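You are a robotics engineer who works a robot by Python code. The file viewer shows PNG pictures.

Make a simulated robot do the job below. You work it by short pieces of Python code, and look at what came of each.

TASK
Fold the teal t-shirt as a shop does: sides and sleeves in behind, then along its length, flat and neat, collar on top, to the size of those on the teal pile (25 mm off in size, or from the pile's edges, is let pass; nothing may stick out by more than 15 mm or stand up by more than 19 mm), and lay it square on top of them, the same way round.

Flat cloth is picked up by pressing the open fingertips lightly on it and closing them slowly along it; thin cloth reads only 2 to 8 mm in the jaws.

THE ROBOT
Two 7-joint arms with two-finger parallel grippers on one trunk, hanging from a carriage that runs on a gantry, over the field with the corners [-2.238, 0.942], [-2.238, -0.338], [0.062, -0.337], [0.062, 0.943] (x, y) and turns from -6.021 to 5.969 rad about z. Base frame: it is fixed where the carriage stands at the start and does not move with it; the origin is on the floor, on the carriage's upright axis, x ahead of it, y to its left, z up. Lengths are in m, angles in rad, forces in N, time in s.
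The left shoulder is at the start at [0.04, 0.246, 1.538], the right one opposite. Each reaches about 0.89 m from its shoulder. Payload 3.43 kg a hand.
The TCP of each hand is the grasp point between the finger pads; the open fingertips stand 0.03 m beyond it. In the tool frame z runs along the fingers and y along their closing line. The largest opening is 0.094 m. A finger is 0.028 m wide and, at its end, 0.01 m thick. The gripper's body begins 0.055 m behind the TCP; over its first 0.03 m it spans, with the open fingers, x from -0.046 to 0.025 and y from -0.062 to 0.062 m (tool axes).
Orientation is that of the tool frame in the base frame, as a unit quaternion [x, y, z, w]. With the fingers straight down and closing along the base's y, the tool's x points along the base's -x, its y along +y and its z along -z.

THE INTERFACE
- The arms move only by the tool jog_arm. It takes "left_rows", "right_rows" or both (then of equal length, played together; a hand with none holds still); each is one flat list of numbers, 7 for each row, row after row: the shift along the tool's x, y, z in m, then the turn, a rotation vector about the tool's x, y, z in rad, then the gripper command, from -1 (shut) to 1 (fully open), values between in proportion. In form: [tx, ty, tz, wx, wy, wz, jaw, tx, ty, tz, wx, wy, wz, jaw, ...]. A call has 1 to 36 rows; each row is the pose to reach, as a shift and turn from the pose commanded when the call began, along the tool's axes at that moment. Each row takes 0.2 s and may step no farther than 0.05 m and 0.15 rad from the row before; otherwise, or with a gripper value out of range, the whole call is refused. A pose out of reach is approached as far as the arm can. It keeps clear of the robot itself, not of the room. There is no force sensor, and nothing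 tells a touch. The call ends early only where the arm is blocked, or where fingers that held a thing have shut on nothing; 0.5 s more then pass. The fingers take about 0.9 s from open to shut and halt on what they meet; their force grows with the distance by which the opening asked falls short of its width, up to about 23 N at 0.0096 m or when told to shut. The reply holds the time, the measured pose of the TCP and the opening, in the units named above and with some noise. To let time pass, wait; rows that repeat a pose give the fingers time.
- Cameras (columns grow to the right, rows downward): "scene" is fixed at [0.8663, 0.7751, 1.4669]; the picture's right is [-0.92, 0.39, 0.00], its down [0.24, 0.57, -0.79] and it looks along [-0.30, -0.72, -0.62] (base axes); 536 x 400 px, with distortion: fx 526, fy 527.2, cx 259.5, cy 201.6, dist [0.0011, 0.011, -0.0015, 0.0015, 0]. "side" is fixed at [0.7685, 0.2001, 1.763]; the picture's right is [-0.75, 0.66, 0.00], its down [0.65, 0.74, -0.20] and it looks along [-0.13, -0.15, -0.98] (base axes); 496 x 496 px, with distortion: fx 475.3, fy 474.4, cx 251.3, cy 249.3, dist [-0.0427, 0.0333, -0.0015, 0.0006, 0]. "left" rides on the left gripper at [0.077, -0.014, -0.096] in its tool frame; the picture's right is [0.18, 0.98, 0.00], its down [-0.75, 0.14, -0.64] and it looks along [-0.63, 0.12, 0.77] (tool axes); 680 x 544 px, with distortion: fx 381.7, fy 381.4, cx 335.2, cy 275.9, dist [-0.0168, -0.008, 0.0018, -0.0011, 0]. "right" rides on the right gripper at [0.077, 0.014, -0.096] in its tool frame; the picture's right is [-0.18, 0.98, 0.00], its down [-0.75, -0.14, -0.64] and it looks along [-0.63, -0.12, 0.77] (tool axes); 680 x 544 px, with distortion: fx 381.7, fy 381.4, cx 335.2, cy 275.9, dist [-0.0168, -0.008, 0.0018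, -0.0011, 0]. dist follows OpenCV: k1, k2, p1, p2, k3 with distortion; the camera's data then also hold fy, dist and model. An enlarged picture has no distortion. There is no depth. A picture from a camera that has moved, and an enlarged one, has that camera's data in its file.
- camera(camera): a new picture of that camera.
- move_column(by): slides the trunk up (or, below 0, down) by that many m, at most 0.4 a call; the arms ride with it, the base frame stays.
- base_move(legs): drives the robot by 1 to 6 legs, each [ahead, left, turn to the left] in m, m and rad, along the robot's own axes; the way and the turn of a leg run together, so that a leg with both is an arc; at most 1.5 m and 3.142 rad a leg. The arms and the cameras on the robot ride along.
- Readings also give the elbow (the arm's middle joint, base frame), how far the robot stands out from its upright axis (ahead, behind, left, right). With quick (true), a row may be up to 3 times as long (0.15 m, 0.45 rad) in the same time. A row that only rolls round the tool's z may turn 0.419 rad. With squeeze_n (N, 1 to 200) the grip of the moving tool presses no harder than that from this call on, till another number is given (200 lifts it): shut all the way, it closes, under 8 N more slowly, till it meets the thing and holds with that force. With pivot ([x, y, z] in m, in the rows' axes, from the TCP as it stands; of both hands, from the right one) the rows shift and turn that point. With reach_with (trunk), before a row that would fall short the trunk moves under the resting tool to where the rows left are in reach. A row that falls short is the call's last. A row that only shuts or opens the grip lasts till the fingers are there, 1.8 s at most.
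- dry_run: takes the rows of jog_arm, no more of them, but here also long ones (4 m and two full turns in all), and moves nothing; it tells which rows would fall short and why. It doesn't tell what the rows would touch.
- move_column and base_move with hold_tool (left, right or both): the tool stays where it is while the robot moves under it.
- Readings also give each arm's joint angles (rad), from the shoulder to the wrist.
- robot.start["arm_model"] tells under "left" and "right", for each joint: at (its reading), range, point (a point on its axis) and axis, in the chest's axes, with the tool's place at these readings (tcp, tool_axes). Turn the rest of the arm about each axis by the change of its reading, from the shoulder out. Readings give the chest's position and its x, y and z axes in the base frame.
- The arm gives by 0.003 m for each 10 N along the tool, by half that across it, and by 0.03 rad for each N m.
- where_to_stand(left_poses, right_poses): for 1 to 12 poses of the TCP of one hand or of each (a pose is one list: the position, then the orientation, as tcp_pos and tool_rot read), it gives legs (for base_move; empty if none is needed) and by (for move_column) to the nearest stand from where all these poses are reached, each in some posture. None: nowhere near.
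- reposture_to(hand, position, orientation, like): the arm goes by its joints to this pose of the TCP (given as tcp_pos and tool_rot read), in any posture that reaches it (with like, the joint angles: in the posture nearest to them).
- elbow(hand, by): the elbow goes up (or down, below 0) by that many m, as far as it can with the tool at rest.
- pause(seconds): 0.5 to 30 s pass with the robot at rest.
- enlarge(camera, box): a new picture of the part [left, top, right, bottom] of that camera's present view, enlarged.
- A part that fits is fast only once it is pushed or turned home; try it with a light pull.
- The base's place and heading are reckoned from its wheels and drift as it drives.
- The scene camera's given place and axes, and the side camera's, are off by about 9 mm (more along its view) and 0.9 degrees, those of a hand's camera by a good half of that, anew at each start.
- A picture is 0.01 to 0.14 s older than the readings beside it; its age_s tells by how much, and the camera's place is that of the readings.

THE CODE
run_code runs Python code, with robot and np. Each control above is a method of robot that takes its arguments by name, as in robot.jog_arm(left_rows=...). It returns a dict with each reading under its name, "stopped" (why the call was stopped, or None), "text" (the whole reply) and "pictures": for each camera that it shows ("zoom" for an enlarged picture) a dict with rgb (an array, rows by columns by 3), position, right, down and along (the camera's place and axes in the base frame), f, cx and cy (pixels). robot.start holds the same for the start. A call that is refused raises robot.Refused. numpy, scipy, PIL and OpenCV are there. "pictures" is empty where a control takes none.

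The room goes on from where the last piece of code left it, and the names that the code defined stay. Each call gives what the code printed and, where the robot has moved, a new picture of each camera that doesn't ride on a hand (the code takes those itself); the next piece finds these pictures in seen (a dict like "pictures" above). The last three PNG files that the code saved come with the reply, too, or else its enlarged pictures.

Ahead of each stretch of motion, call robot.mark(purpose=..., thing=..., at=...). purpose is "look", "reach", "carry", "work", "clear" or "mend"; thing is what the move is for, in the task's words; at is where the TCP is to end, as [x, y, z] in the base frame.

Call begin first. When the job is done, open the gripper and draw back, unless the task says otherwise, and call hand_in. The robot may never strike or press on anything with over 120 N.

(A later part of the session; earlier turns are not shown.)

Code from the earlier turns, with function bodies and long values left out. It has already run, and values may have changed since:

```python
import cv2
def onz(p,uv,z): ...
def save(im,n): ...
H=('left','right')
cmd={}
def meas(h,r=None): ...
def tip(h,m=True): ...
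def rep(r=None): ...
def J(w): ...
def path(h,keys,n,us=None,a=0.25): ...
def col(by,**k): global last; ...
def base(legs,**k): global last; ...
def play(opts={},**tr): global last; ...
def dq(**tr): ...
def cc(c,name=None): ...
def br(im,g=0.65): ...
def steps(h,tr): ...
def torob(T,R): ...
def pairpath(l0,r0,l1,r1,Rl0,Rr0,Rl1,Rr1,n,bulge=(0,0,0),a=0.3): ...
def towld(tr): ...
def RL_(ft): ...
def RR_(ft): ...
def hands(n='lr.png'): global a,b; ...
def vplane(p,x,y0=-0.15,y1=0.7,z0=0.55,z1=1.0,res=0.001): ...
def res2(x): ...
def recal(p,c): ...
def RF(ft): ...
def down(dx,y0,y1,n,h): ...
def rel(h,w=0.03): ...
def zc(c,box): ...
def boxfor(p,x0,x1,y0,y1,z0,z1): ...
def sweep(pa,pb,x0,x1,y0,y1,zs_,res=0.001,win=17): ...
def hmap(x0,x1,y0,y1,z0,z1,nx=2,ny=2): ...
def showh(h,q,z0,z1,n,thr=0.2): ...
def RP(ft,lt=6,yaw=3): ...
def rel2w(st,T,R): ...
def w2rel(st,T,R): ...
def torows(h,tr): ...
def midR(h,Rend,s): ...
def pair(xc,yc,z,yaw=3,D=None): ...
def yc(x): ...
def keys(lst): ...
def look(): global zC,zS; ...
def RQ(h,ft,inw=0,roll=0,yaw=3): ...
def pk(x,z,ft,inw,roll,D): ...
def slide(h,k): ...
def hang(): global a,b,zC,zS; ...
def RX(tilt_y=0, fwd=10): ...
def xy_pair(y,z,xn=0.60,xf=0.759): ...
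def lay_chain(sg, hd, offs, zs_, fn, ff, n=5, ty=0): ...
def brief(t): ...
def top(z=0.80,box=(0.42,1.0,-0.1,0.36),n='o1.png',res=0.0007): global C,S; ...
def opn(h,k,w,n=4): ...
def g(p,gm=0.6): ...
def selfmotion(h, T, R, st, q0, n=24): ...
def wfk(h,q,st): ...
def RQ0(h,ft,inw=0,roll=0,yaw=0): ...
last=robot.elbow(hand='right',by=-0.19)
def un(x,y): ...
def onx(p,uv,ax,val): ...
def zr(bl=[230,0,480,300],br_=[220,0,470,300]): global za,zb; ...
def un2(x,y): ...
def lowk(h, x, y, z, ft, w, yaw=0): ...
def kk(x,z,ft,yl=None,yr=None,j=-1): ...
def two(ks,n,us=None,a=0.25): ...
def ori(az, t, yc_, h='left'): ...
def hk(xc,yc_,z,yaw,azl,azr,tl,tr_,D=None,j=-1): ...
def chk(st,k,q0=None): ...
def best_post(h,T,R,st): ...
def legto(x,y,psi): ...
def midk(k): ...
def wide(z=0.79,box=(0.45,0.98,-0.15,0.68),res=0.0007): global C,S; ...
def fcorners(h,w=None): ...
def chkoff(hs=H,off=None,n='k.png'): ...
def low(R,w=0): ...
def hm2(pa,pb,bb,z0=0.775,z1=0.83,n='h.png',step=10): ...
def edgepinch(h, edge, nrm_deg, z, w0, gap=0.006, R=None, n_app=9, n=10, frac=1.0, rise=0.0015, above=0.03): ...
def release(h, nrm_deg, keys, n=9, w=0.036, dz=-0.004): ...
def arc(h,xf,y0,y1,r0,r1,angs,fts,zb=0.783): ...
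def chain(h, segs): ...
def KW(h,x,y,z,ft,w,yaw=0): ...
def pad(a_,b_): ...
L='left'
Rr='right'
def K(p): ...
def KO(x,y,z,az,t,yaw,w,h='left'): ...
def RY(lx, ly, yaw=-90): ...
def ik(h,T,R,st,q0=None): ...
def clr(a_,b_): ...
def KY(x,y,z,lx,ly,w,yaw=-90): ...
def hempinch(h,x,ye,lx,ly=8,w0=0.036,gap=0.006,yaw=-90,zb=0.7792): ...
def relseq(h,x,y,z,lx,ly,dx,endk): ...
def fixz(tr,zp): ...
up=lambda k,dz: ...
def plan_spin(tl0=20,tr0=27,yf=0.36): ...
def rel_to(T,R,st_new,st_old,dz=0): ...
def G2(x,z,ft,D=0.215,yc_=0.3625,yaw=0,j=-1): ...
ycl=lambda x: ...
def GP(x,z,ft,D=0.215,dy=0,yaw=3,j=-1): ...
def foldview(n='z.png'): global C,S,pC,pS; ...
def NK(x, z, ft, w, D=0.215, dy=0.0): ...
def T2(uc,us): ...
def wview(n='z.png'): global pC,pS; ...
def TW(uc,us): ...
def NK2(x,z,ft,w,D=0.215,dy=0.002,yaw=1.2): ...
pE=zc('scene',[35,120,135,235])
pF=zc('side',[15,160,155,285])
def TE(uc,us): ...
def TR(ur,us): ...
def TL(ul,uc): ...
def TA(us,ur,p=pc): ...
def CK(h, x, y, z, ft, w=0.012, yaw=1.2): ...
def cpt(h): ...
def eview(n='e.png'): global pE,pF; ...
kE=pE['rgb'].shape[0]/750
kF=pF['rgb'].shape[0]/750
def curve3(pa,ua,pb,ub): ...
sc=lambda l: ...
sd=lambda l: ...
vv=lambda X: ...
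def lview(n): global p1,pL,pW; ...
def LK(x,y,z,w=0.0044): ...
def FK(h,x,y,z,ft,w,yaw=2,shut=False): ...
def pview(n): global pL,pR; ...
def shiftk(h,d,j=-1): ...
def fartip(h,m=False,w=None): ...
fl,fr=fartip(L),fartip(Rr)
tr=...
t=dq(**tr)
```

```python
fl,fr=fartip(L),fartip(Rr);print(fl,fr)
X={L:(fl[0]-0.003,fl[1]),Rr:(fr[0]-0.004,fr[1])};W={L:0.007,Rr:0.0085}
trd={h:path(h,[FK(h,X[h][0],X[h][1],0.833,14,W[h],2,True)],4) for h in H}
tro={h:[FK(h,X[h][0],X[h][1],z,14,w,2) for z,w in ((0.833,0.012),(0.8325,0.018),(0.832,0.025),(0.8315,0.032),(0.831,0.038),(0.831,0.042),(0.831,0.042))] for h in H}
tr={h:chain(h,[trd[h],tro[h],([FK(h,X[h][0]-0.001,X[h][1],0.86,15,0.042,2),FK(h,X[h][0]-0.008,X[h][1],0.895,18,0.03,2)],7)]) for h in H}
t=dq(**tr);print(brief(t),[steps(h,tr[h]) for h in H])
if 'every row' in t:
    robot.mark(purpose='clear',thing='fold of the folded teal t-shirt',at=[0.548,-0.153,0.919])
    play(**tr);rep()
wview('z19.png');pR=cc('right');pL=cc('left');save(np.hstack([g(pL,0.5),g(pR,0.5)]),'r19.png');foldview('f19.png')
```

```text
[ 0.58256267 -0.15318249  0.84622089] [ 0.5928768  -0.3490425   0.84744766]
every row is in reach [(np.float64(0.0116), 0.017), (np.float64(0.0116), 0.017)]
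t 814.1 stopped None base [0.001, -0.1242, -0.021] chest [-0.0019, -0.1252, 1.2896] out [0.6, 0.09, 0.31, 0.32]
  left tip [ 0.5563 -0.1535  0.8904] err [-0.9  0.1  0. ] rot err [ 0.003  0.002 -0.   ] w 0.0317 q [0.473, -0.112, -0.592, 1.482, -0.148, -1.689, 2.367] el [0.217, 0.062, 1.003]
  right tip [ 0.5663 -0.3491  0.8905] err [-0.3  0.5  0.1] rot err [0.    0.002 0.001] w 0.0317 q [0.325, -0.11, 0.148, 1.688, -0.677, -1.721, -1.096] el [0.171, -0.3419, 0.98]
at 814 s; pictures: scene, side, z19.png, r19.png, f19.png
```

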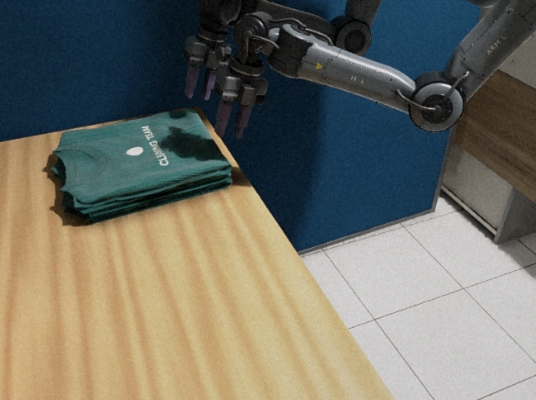

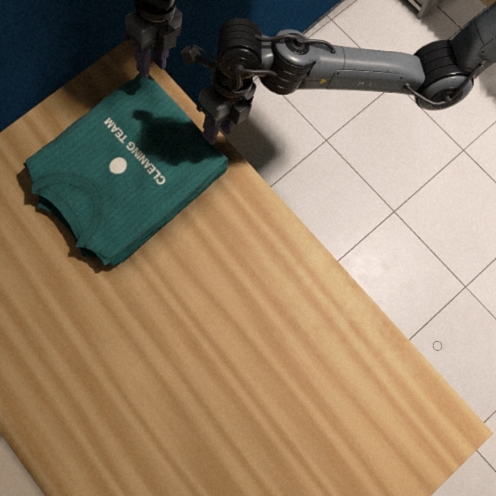

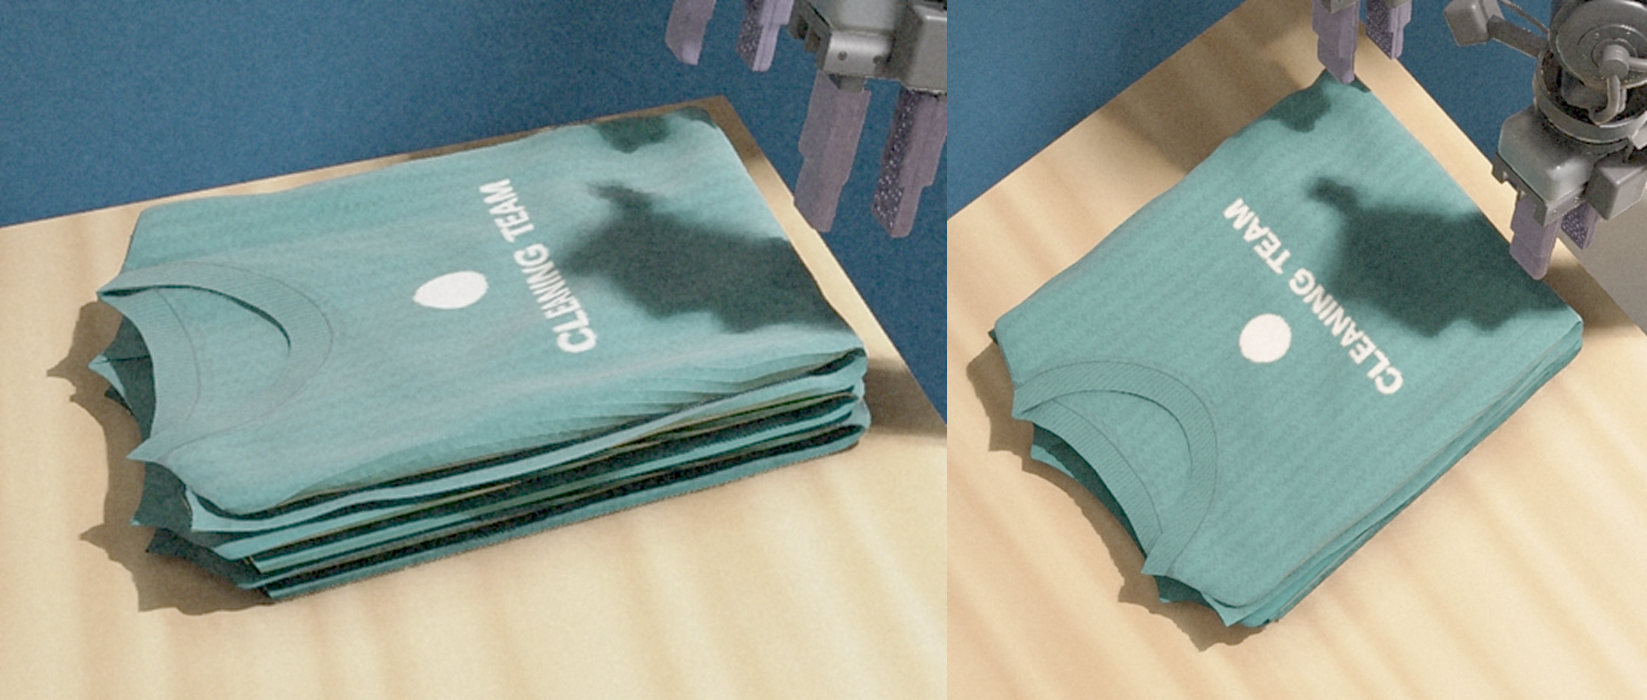

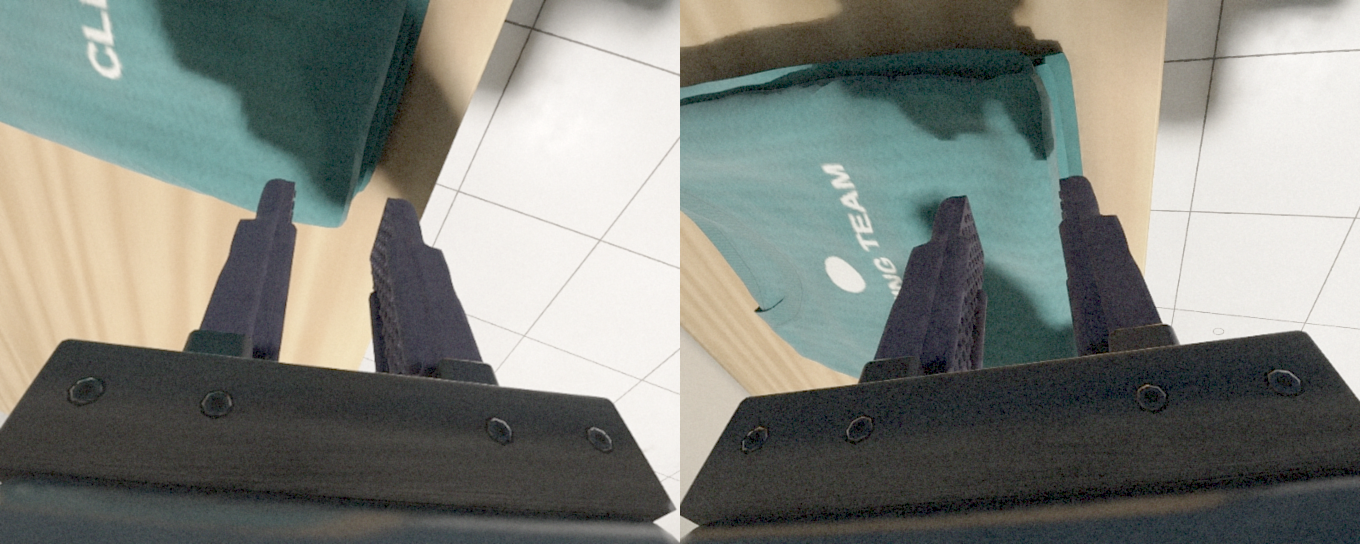

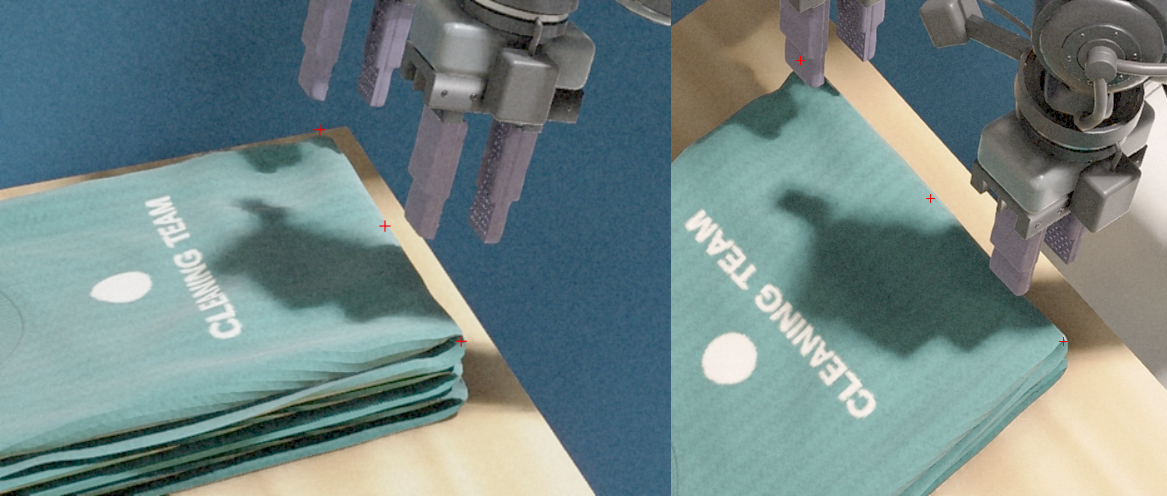

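```python
eview('e19.png')
h,q=hmap(0.55,0.93,-0.41,-0.09,0.812,0.87,3,2);showh(h,q,0.815,0.865,'h19.png')
print('   y:',' '.join('%4.0f'%(-90-j) for j in range(25,h.shape[1]-10,15)))
hh=np.where(q>0.25,h,np.nan)
for i in range(15,h.shape[0]-5,15):
    print('%.3f'%(0.93-i*0.001),' '.join('%4.0f'%(1000*(np.nanmedian(hh[i-4:i+5,j-4:j+5]))-800) for j in range(25,h.shape[1]-10,15)))
pW=zc('side',[10,60,240,290]);save(cv2.resize(g(pW,0.55),(1000,1000),interpolation=cv2.INTER_CUBIC),'w19.png')
```

```text
y: -115 -130 -145 -160 -175 -190 -205 -220 -235 -250 -265 -280 -295 -310 -325 -340 -355 -370 -385
0.915   39   69   69   12   43   31   22   12   26   19   56   35   24   66   62   52   37   26   12
0.900   12   18   29   28   26   29   24   18   25   19   12   27   25   25   28   55   50   14   12
0.885   25   27   28   31   32   68   53   42   34   28   25   25   25   30   30   33   12  nan   24
0.870   24   33   33   31   30   28   24   22   21   21   21   22   23   31   32   34   38   54   41
0.855   12   33   32   31   30   63   42   22   21   21   21   21   30   31   33   33   37   41   41
0.840   12   34   33   32   30   28   27   22   21   21   21   26   27   32   33   33   38   54   39
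0.825   12   35   34   33   32   30   27   26   24   25   24   25   31   32   32   33   39   42   36
0.810   26   56   34   33   32   21   28   27   26   26   27   29   31   32   32   33   21   52   34
0.795   47   29   36   34   33   32   30   29   28   27   28   29   31   31   32   32   38   43   35
0.780   42   29   38   36   36   35   33   61   30   29   28   29   31   32   32   32   20   44   35
0.765   27   60   49   38   37   36   34   33   32   31   29   30   31   32   32   32   20   44   50
0.750   27   44   50   39   38   36   34   33   33   32   30   30   32   32   32   33   40   21   50
0.735   27   45   41   40   40   18   43   33   33   32   33   32   33   33   33   34   38   49   50
0.720   27   45   40   41   41   30   43   33   33   33   34   35   35   34   33   36   38   41   12
0.705   14   30   35   42   44   44   45   43   33   33   33   35   37   35   34   35   36   39   39
0.690   15   59   35   42   44   45   43   42   35   33   33   34   37   36   35   35   36   38   38
0.675   16   36   50   40   43   46   46   44   43   41   40   39   40   40   50   39   40   40   38
0.660   16   36   50   39   43   46   45   45   45   45   43   42   42   41   40   40   42   42   18
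0.645   15   36  nan   39   43   44   44   68   45   45   41   39   41   39   38   38   40   43   46
0.630   15   37   40   40   43   43   40   39   68   59   37   37   38   37   35   35   37   43   42
0.615   14   36   40   40   43   43   31   21   34   34   35   36   37   37   34   33   34   35   40
0.600   12   45   41   41   43   44   32   22   34   34   34   36   40   54   44   35   35   35   41
0.585   12   43   42   42   43   43   42   40   38   35   35   38   41   27   43   18   23   44   41
0.570   15   41   41   43   51   43   34   37   38   37   63   61   26   26   14   18   46   45  nan
0.555   22   15   12  nan   49   58   33   30   28   61   59   57   24   17   17   20   20   45   53
at 814 s; pictures: e19.png, h19.png, w19.png
```

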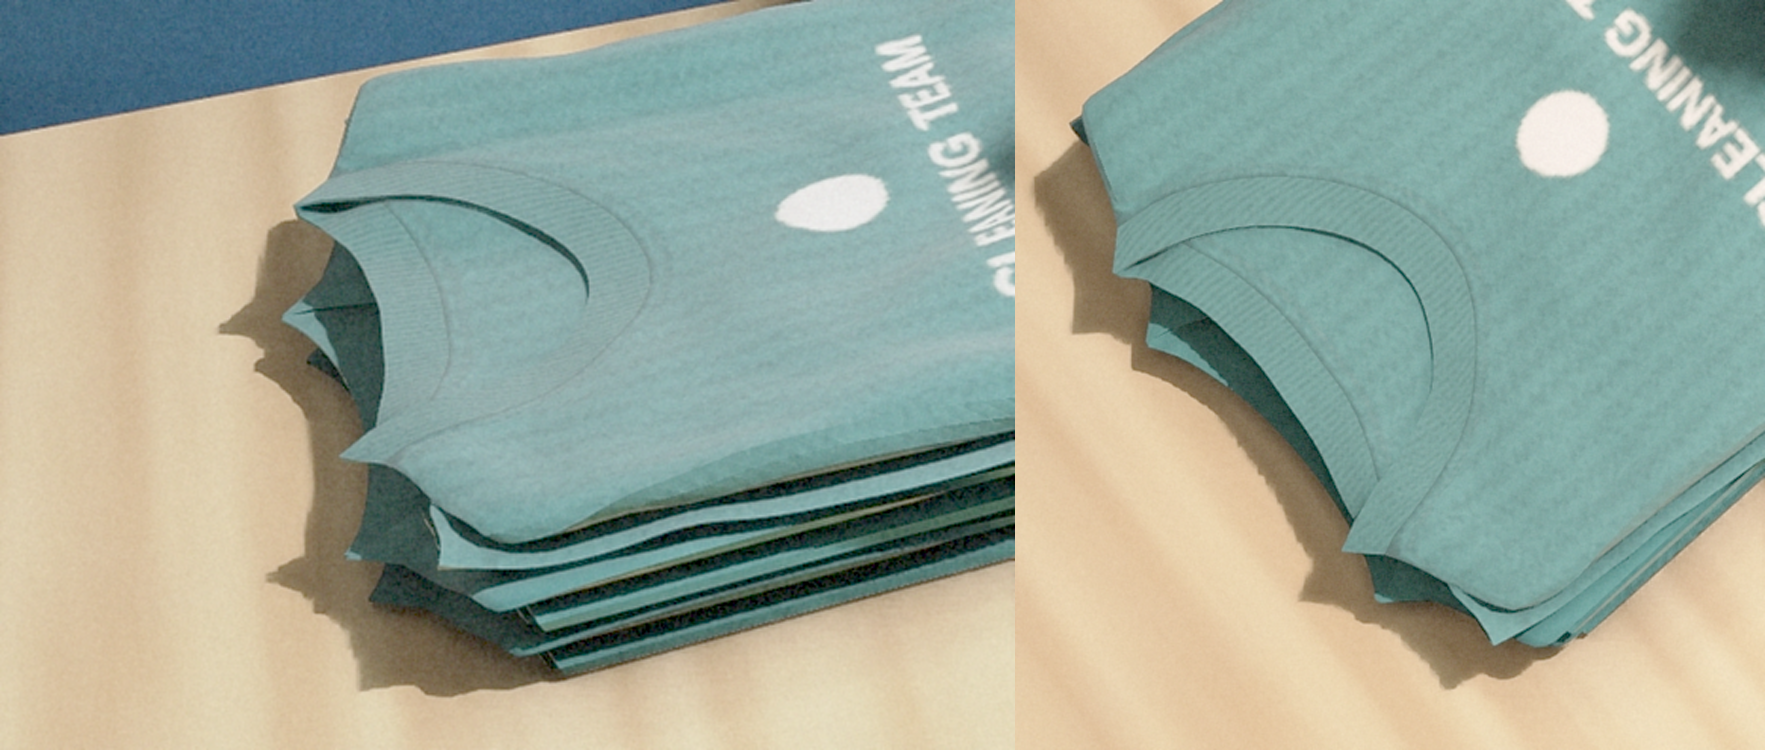

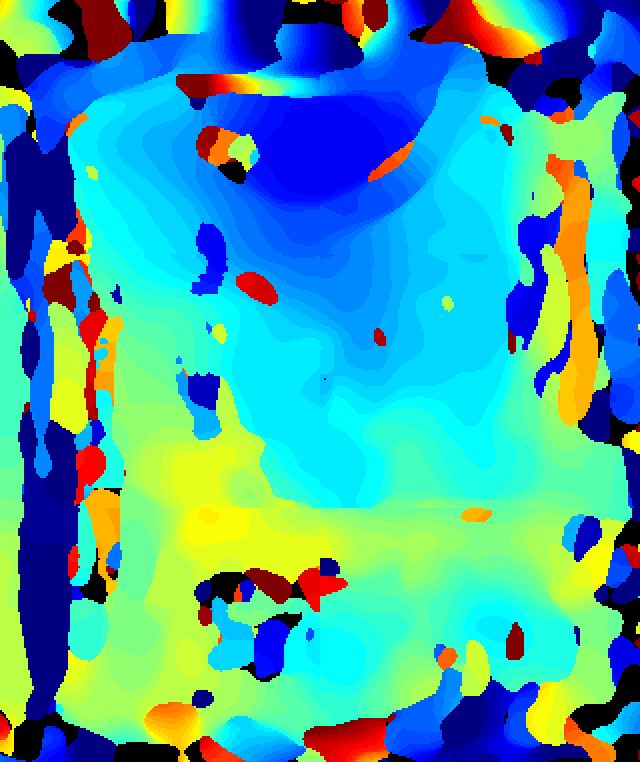

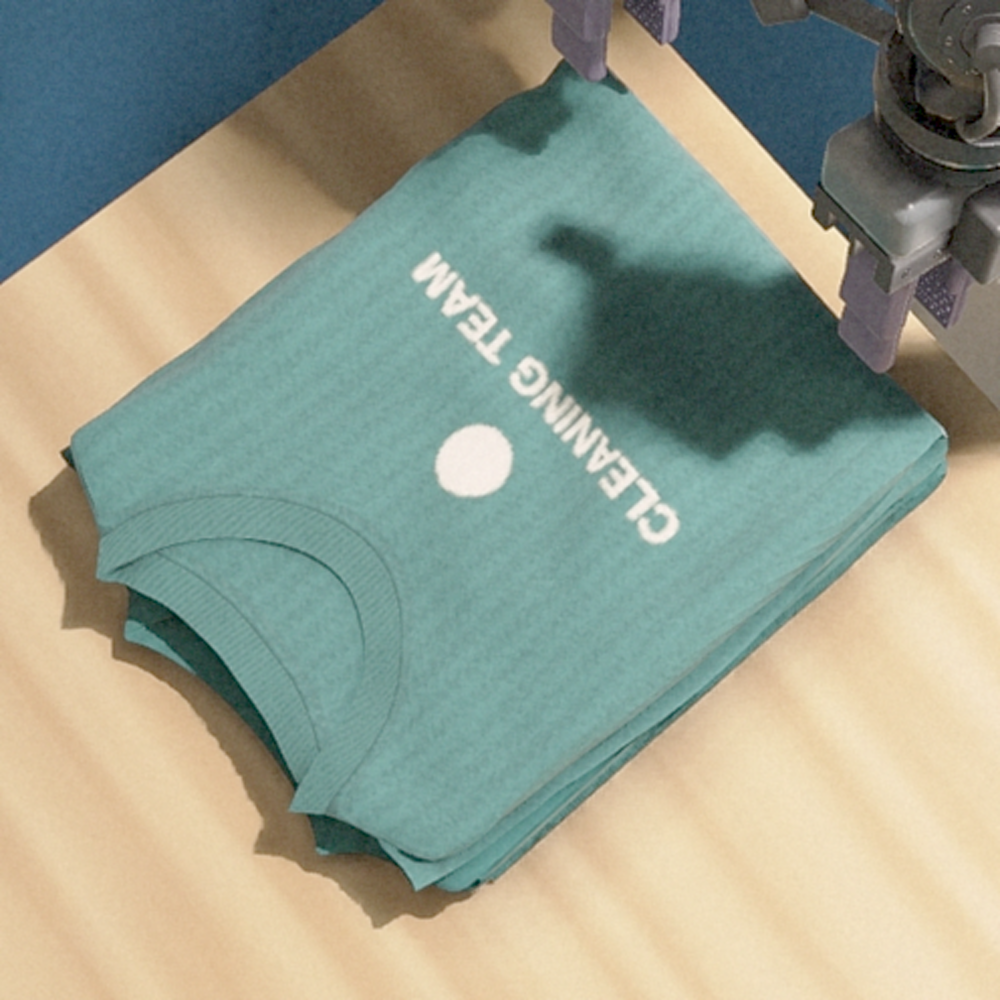

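```python
tr={L:path(L,[KW(L,0.63,-0.08,0.90,21,0.012,3),KW(L,0.712,-0.003,0.885,24,0.006,4)],11),
    Rr:path(Rr,[KW(Rr,0.64,-0.352,0.90,21,0.012,3),KW(Rr,0.722,-0.352,0.885,24,0.006,4)],11)}
t=dq(**tr);print(brief(t),[steps(h,tr[h]) for h in H])
for ch in (1.10,1.06):
  for h,T in ((L,(0.845,-0.07,0.792)),(L,(0.87,-0.135,0.832)),(Rr,(0.853,-0.42,0.80)),(Rr,(0.875,-0.355,0.835))):
    for ft in (16,20,24):
        q,m,sp=ik(h,T,RQ0(h,ft,0,0,3),(0.058,-0.189,-0.02,ch),[1.1,-0.2,-0.2,0.6,0.1,-1.3,1.77 if h==L else -1.33]);print(ch,h,T,ft,round(m,2),q.round(2)[[3,5]],end=' | ')
    print()
```

```text
every row is in reach [(np.float64(0.0249), 0.013), (np.float64(0.0179), 0.014)]
1.1 left (0.845, -0.07, 0.792) 16 0.26 [ 0.34 -1.33] | 1.1 left (0.845, -0.07, 0.792) 20 0.34 [ 0.49 -1.3 ] | 1.1 left (0.845, -0.07, 0.792) 24 0.39 [ 0.6  -1.25] | 
1.1 left (0.87, -0.135, 0.832) 16 -0.77 [ 0.18 -1.23] | 1.1 left (0.87, -0.135, 0.832) 20 -0.39 [ 0.19 -1.2 ] | 1.1 left (0.87, -0.135, 0.832) 24 -0.01 [ 0.21 -1.17] | 
1.1 right (0.853, -0.42, 0.8) 16 0.12 [ 0.23 -1.27] | 1.1 right (0.853, -0.42, 0.8) 20 0.41 [ 0.49 -1.32] | 1.1 right (0.853, -0.42, 0.8) 24 0.48 [ 0.55 -1.22] | 
1.1 right (0.875, -0.355, 0.835) 16 -0.55 [ 0.19 -1.24] | 1.1 right (0.875, -0.355, 0.835) 20 -0.15 [ 0.19 -1.21] | 1.1 right (0.875, -0.355, 0.835) 24 0.29 [ 0.36 -1.23] | 
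1.06 left (0.845, -0.07, 0.792) 16 0.28 [ 0.42 -1.42] | 1.06 left (0.845, -0.07, 0.792) 20 0.35 [ 0.5  -1.36] | 1.06 left (0.845, -0.07, 0.792) 24 0.38 [ 0.65 -1.34] | 
1.06 left (0.87, -0.135, 0.832) 16 -0.69 [ 0.18 -1.29] | 1.06 left (0.87, -0.135, 0.832) 20 -0.31 [ 0.19 -1.26] | 1.06 left (0.87, -0.135, 0.832) 24 0.06 [ 0.22 -1.24] | 
1.06 right (0.853, -0.42, 0.8) 16 0.28 [ 0.33 -1.38] | 1.06 right (0.853, -0.42, 0.8) 20 0.42 [ 0.51 -1.38] | 1.06 right (0.853, -0.42, 0.8) 24 0.48 [ 0.56 -1.28] | 
1.06 right (0.875, -0.355, 0.835) 16 -0.49 [ 0.19 -1.3 ] | 1.06 right (0.875, -0.355, 0.835) 20 -0.08 [ 0.2  -1.27] | 1.06 right (0.875, -0.355, 0.835) 24 0.31 [ 0.41 -1.31] |
at 814 s; pictures: scene, side
```

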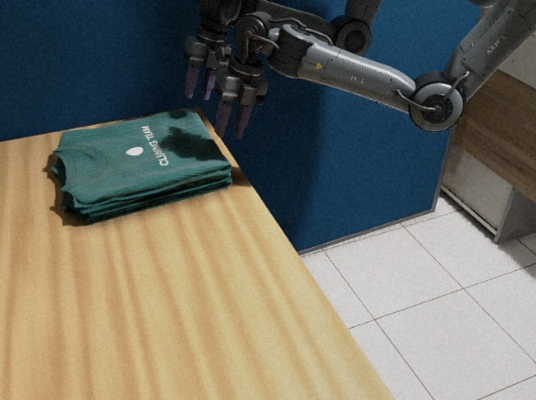

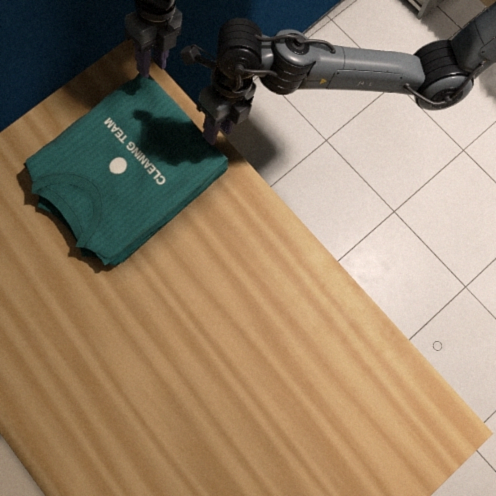

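```python
robot.mark(purpose='reach',thing='both sides of the teal pile with the folded t-shirt',at=[0.835,-0.068,0.82])
ok=play(**tr)
base([legto(0.057,-0.189,-0.02)]);
col(-0.185,hold_tool='both');rep()
tr={L:path(L,[KW(L,0.825,-0.068,0.86,21,0.006,3),KW(L,0.846,-0.068,0.792,20,0.006,3)],10),
    Rr:path(Rr,[KW(Rr,0.83,-0.425,0.865,21,0.006,3),KW(Rr,0.852,-0.425,0.801,20,0.006,3)],10)}
t=dq(**tr);print(brief(t),[steps(h,tr[h]) for h in H])
if 'every row' in t and not last['stopped']:
    play(**tr);rep()
eview('e20.png');pR=cc('right');pL=cc('left');save(np.hstack([g(pL,0.45),g(pR,0.45)]),'r20.png')
```

```text
base None
col None
t 821.9 stopped None base [0.0575, -0.19, -0.017] chest [0.0549, -0.1897, 1.1055] out [0.74, 0.09, 0.31, 0.32]
  left tip [ 0.7681 -0.0661  0.8854] err [0. 0. 0.] rot err [0. 0. 0.] w 0.0072 q [0.874, -0.098, -0.134, 1.288, -0.321, -1.772, 2.129] el [0.377, 0.014, 0.913]
  right tip [ 0.7784 -0.415   0.8857] err [0. 0. 0.] rot err [0. 0. 0.] w 0.0068 q [0.915, -0.072, 0.159, 1.227, -0.611, -1.744, -1.148] el [0.378, -0.422, 0.923]
every row is in reach [(np.float64(0.0186), 0.015), (np.float64(0.0174), 0.016)]
t 824.3 stopped None base [0.0575, -0.19, -0.017] chest [0.0548, -0.1897, 1.1056] out [0.82, 0.09, 0.31, 0.33]
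  left tip [ 0.8459 -0.0681  0.7917] err [-0.1 -0.2 -0.3] rot err [0.    0.001 0.004] w 0.0072 q [1.162, -0.105, -0.194, 0.497, -0.182, -1.318, 2.023] el [0.419, 0.009, 1.0]
  right tip [ 0.8522 -0.4249  0.7996] err [ 0.2  0.1 -1.4] rot err [-0.     0.002 -0.002] w 0.0068 q [1.222, 0.03, -0.084, 0.41, -0.354, -1.264, -1.264] el [0.42, -0.449, 1.019]
at 824 s; pictures: scene, side, e20.png, r20.png
```

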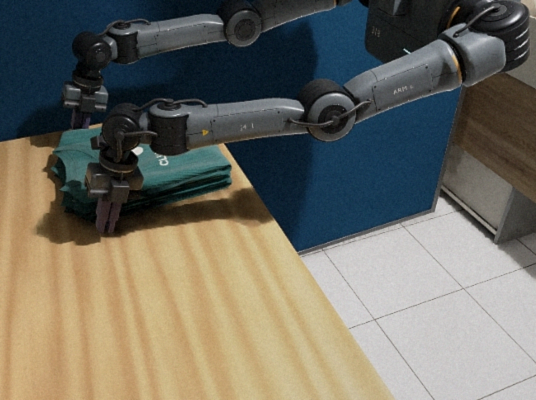

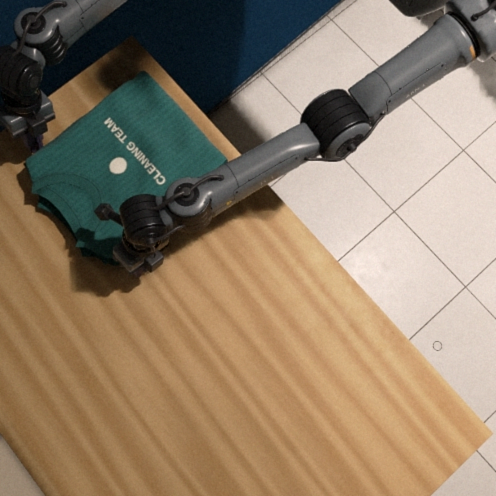

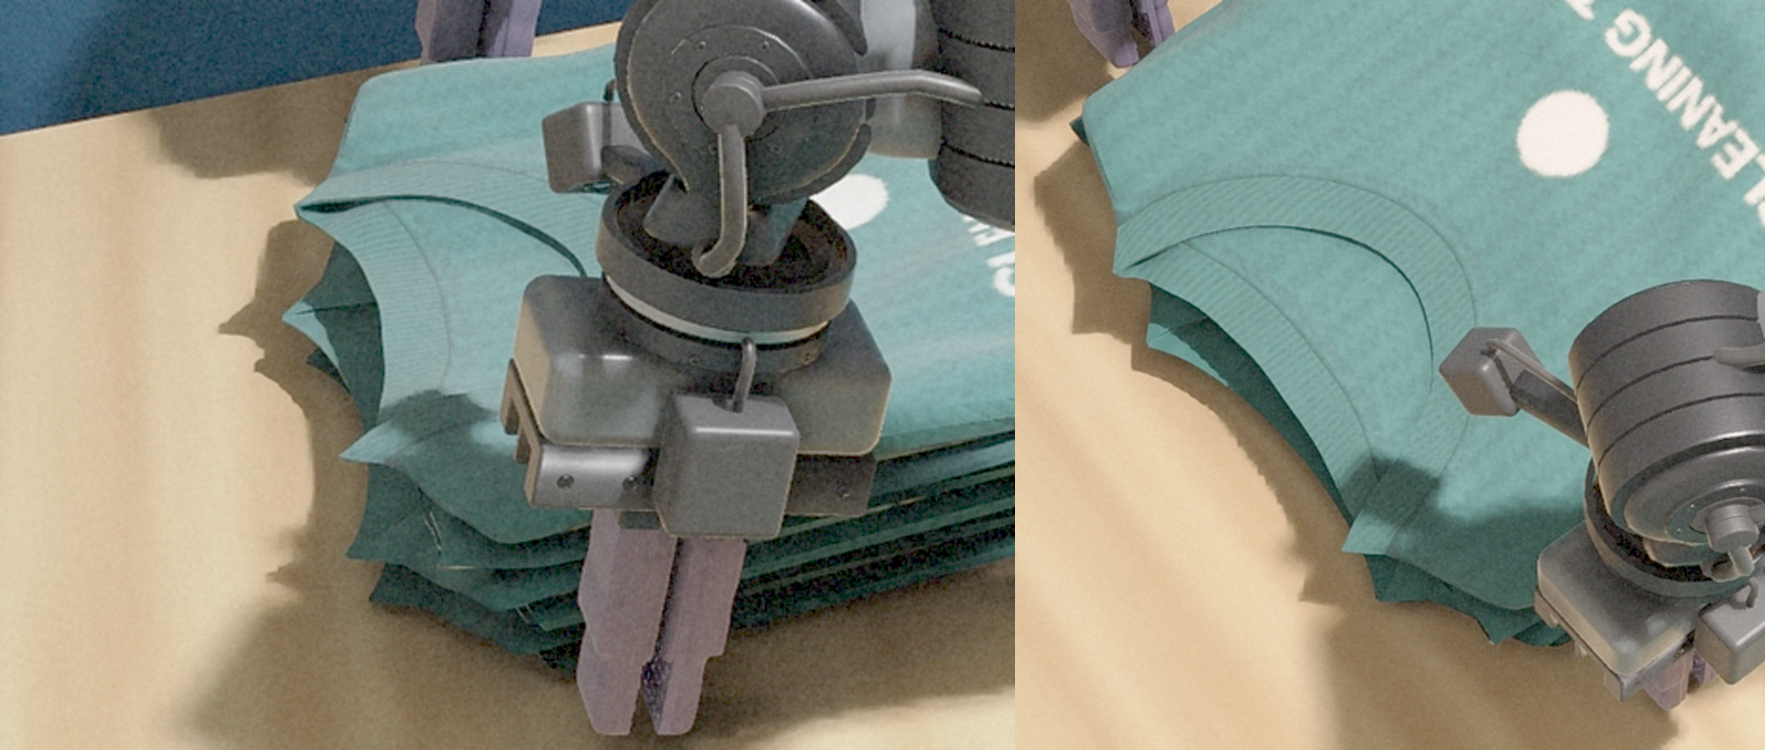

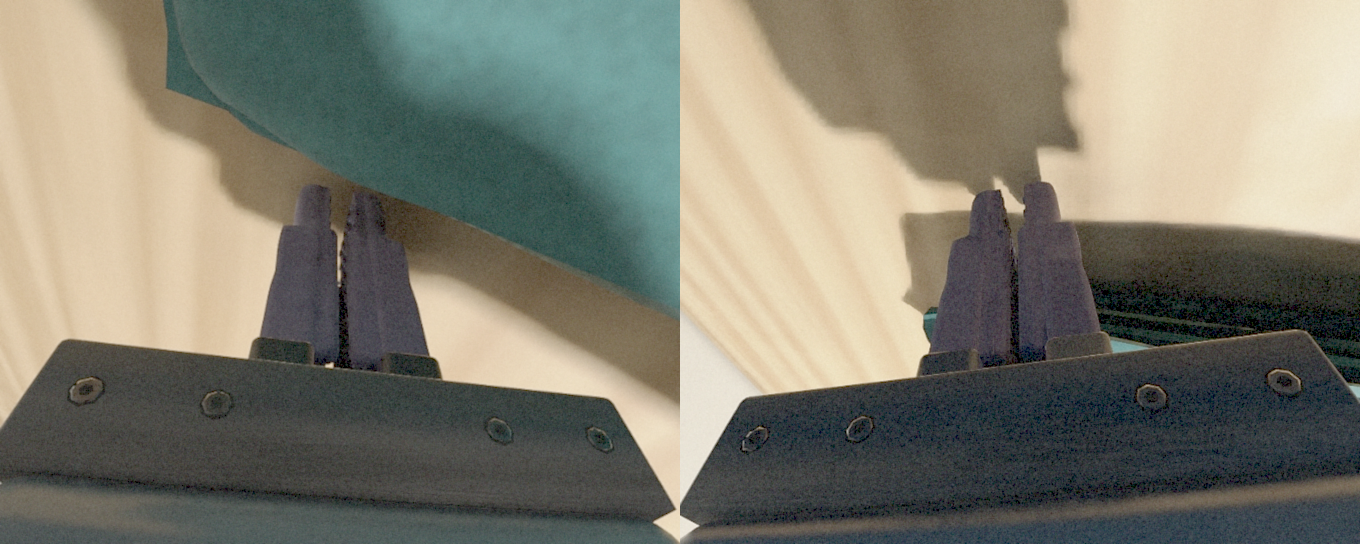

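```python
tr={L:path(L,[KW(L,0.847,-0.0855,0.790,20,0.006,3),KW(L,0.847,-0.086,0.790,20,0.006,3)],9,[0.7,1]),
    Rr:path(Rr,[KW(Rr,0.851,-0.394,0.801,20,0.006,3)],9)}
t=dq(**tr);print(brief(t))
if 'every row' in t:
    robot.mark(purpose='mend',thing='teal pile with the folded t-shirt, squared from both sides',at=[0.837,-0.086,0.818])
    play(**tr);rep()
eview('e21.png');pR=cc('right');pL=cc('left');save(np.hstack([g(pL,0.45),g(pR,0.45)]),'r21.png');wview('z21.png')
```

```text
every row is in reach
t 826.3 stopped None base [0.0575, -0.19, -0.017] chest [0.0551, -0.1898, 1.1056] out [0.82, 0.09, 0.31, 0.3]
  left tip [ 0.8473 -0.0848  0.79  ] err [0.3 1.1 0. ] rot err [0.002 0.002 0.004] w 0.0072 q [1.206, -0.138, -0.208, 0.407, -0.145, -1.276, 2.016] el [0.422, -0.002, 1.015]
  right tip [ 0.8519 -0.3961  0.8003] err [ 0.9 -2.  -0.7] rot err [-0.004  0.001 -0.006] w 0.0068 q [1.22, -0.01, -0.113, 0.415, -0.333, -1.269, -1.23] el [0.42, -0.435, 1.018]
at 826 s; pictures: scene, side, e21.png, r21.png, z21.png
```

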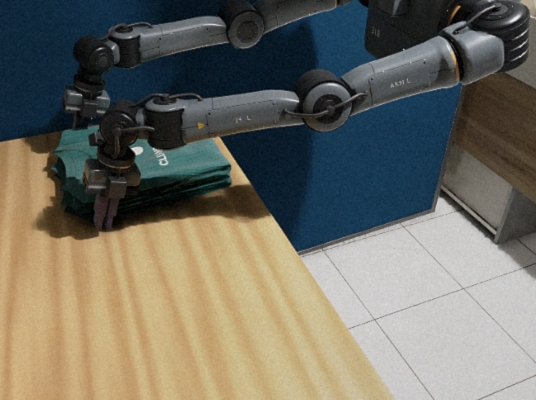

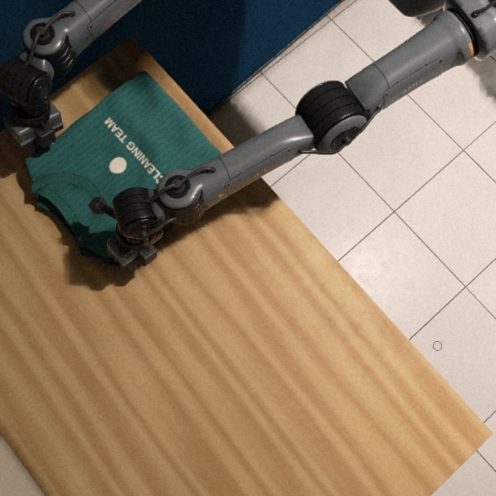

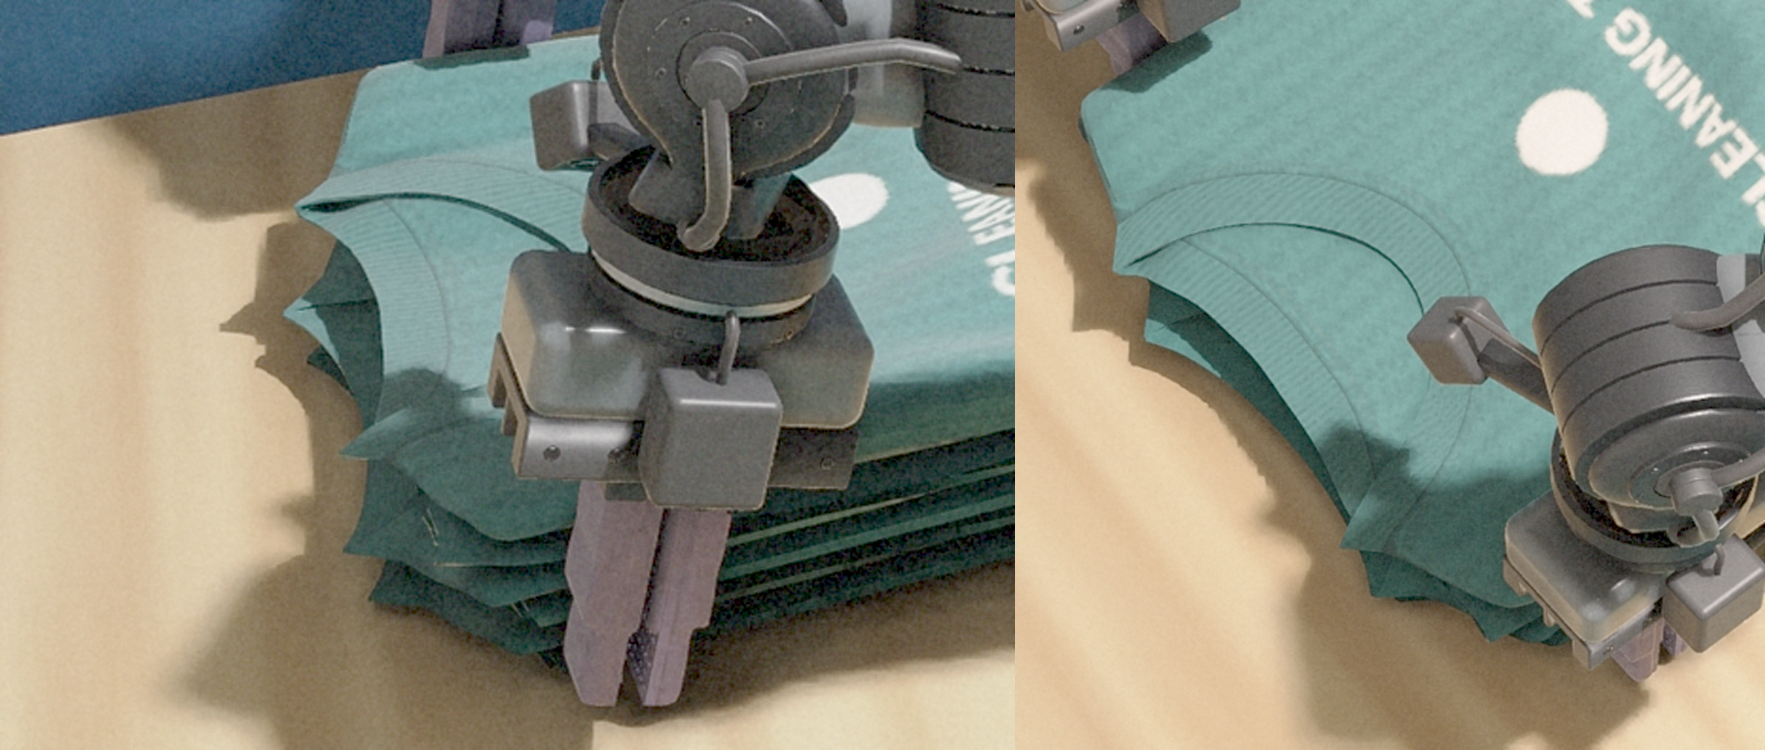

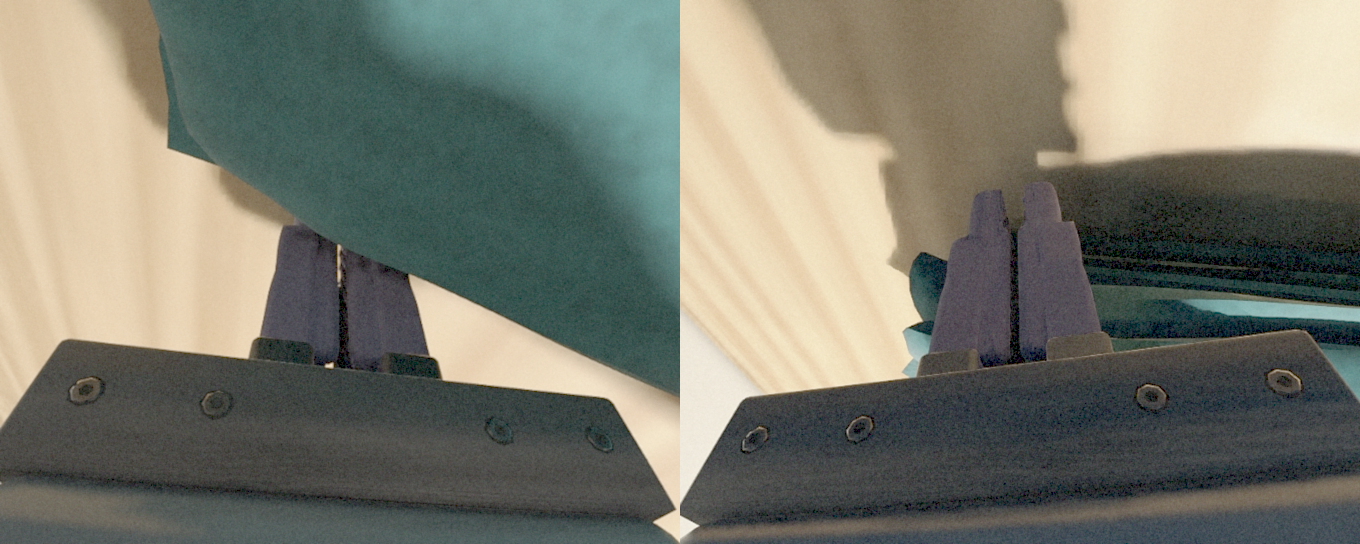

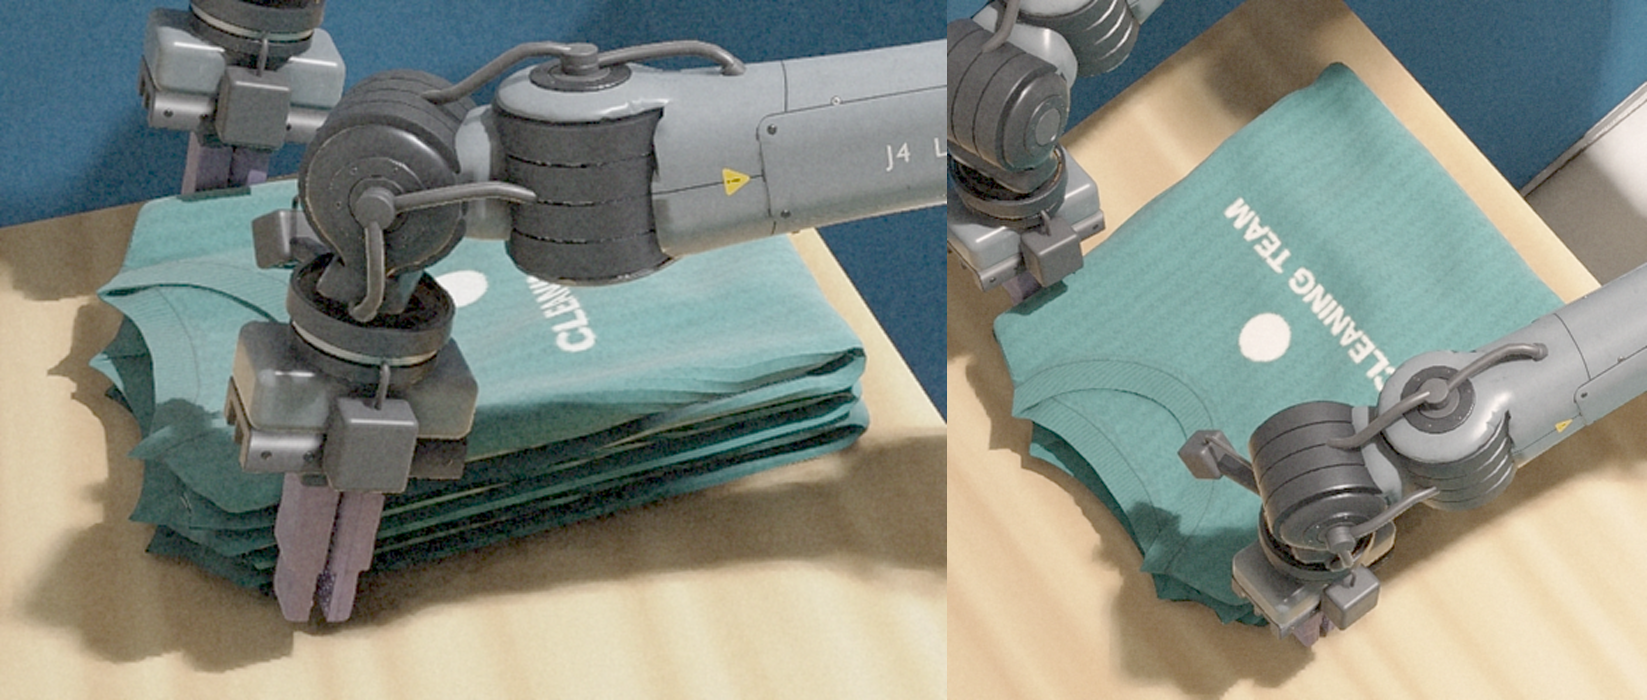

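```python
tr={L:path(L,[KW(L,0.846,-0.072,0.792,20,0.006,3),KW(L,0.842,-0.068,0.84,22,0.006,3),KW(L,0.835,-0.075,0.885,24,0.006,3)],11,[0.3,0.65,1]),
    Rr:path(Rr,[KW(Rr,0.851,-0.418,0.802,20,0.006,3),KW(Rr,0.848,-0.422,0.845,22,0.006,3),KW(Rr,0.84,-0.41,0.89,24,0.006,3)],11,[0.35,0.68,1])}
t=dq(**tr);print(brief(t))
if 'every row' in t:
    robot.mark(purpose='clear',thing='sides of the teal pile',at=[0.823,-0.075,0.912])
    play(**tr);rep()
eview('e22.png');pR=cc('right');pL=cc('left');save(np.hstack([g(pL,0.45),g(pR,0.45)]),'r22.png')
```

```text
every row is in reach
t 829.0 stopped None base [0.0575, -0.19, -0.017] chest [0.0549, -0.1897, 1.1038] out [0.8, 0.09, 0.31, 0.32]
  left tip [ 0.8345 -0.0748  0.8847] err [-0.4  0.1 -0.3] rot err [-0.     0.003  0.004] w 0.0072 q [1.11, -0.096, -0.166, 0.85, -0.288, -1.555, 2.114] el [0.414, 0.013, 0.982]
  right tip [ 0.8399 -0.4098  0.8888] err [-0.   0.3 -1.1] rot err [-0.003  0.004 -0.002] w 0.0058 q [1.145, 0.007, 0.005, 0.798, -0.525, -1.52, -1.119] el [0.412, -0.444, 0.992]
at 829 s; pictures: scene, side, e22.png, r22.png
```

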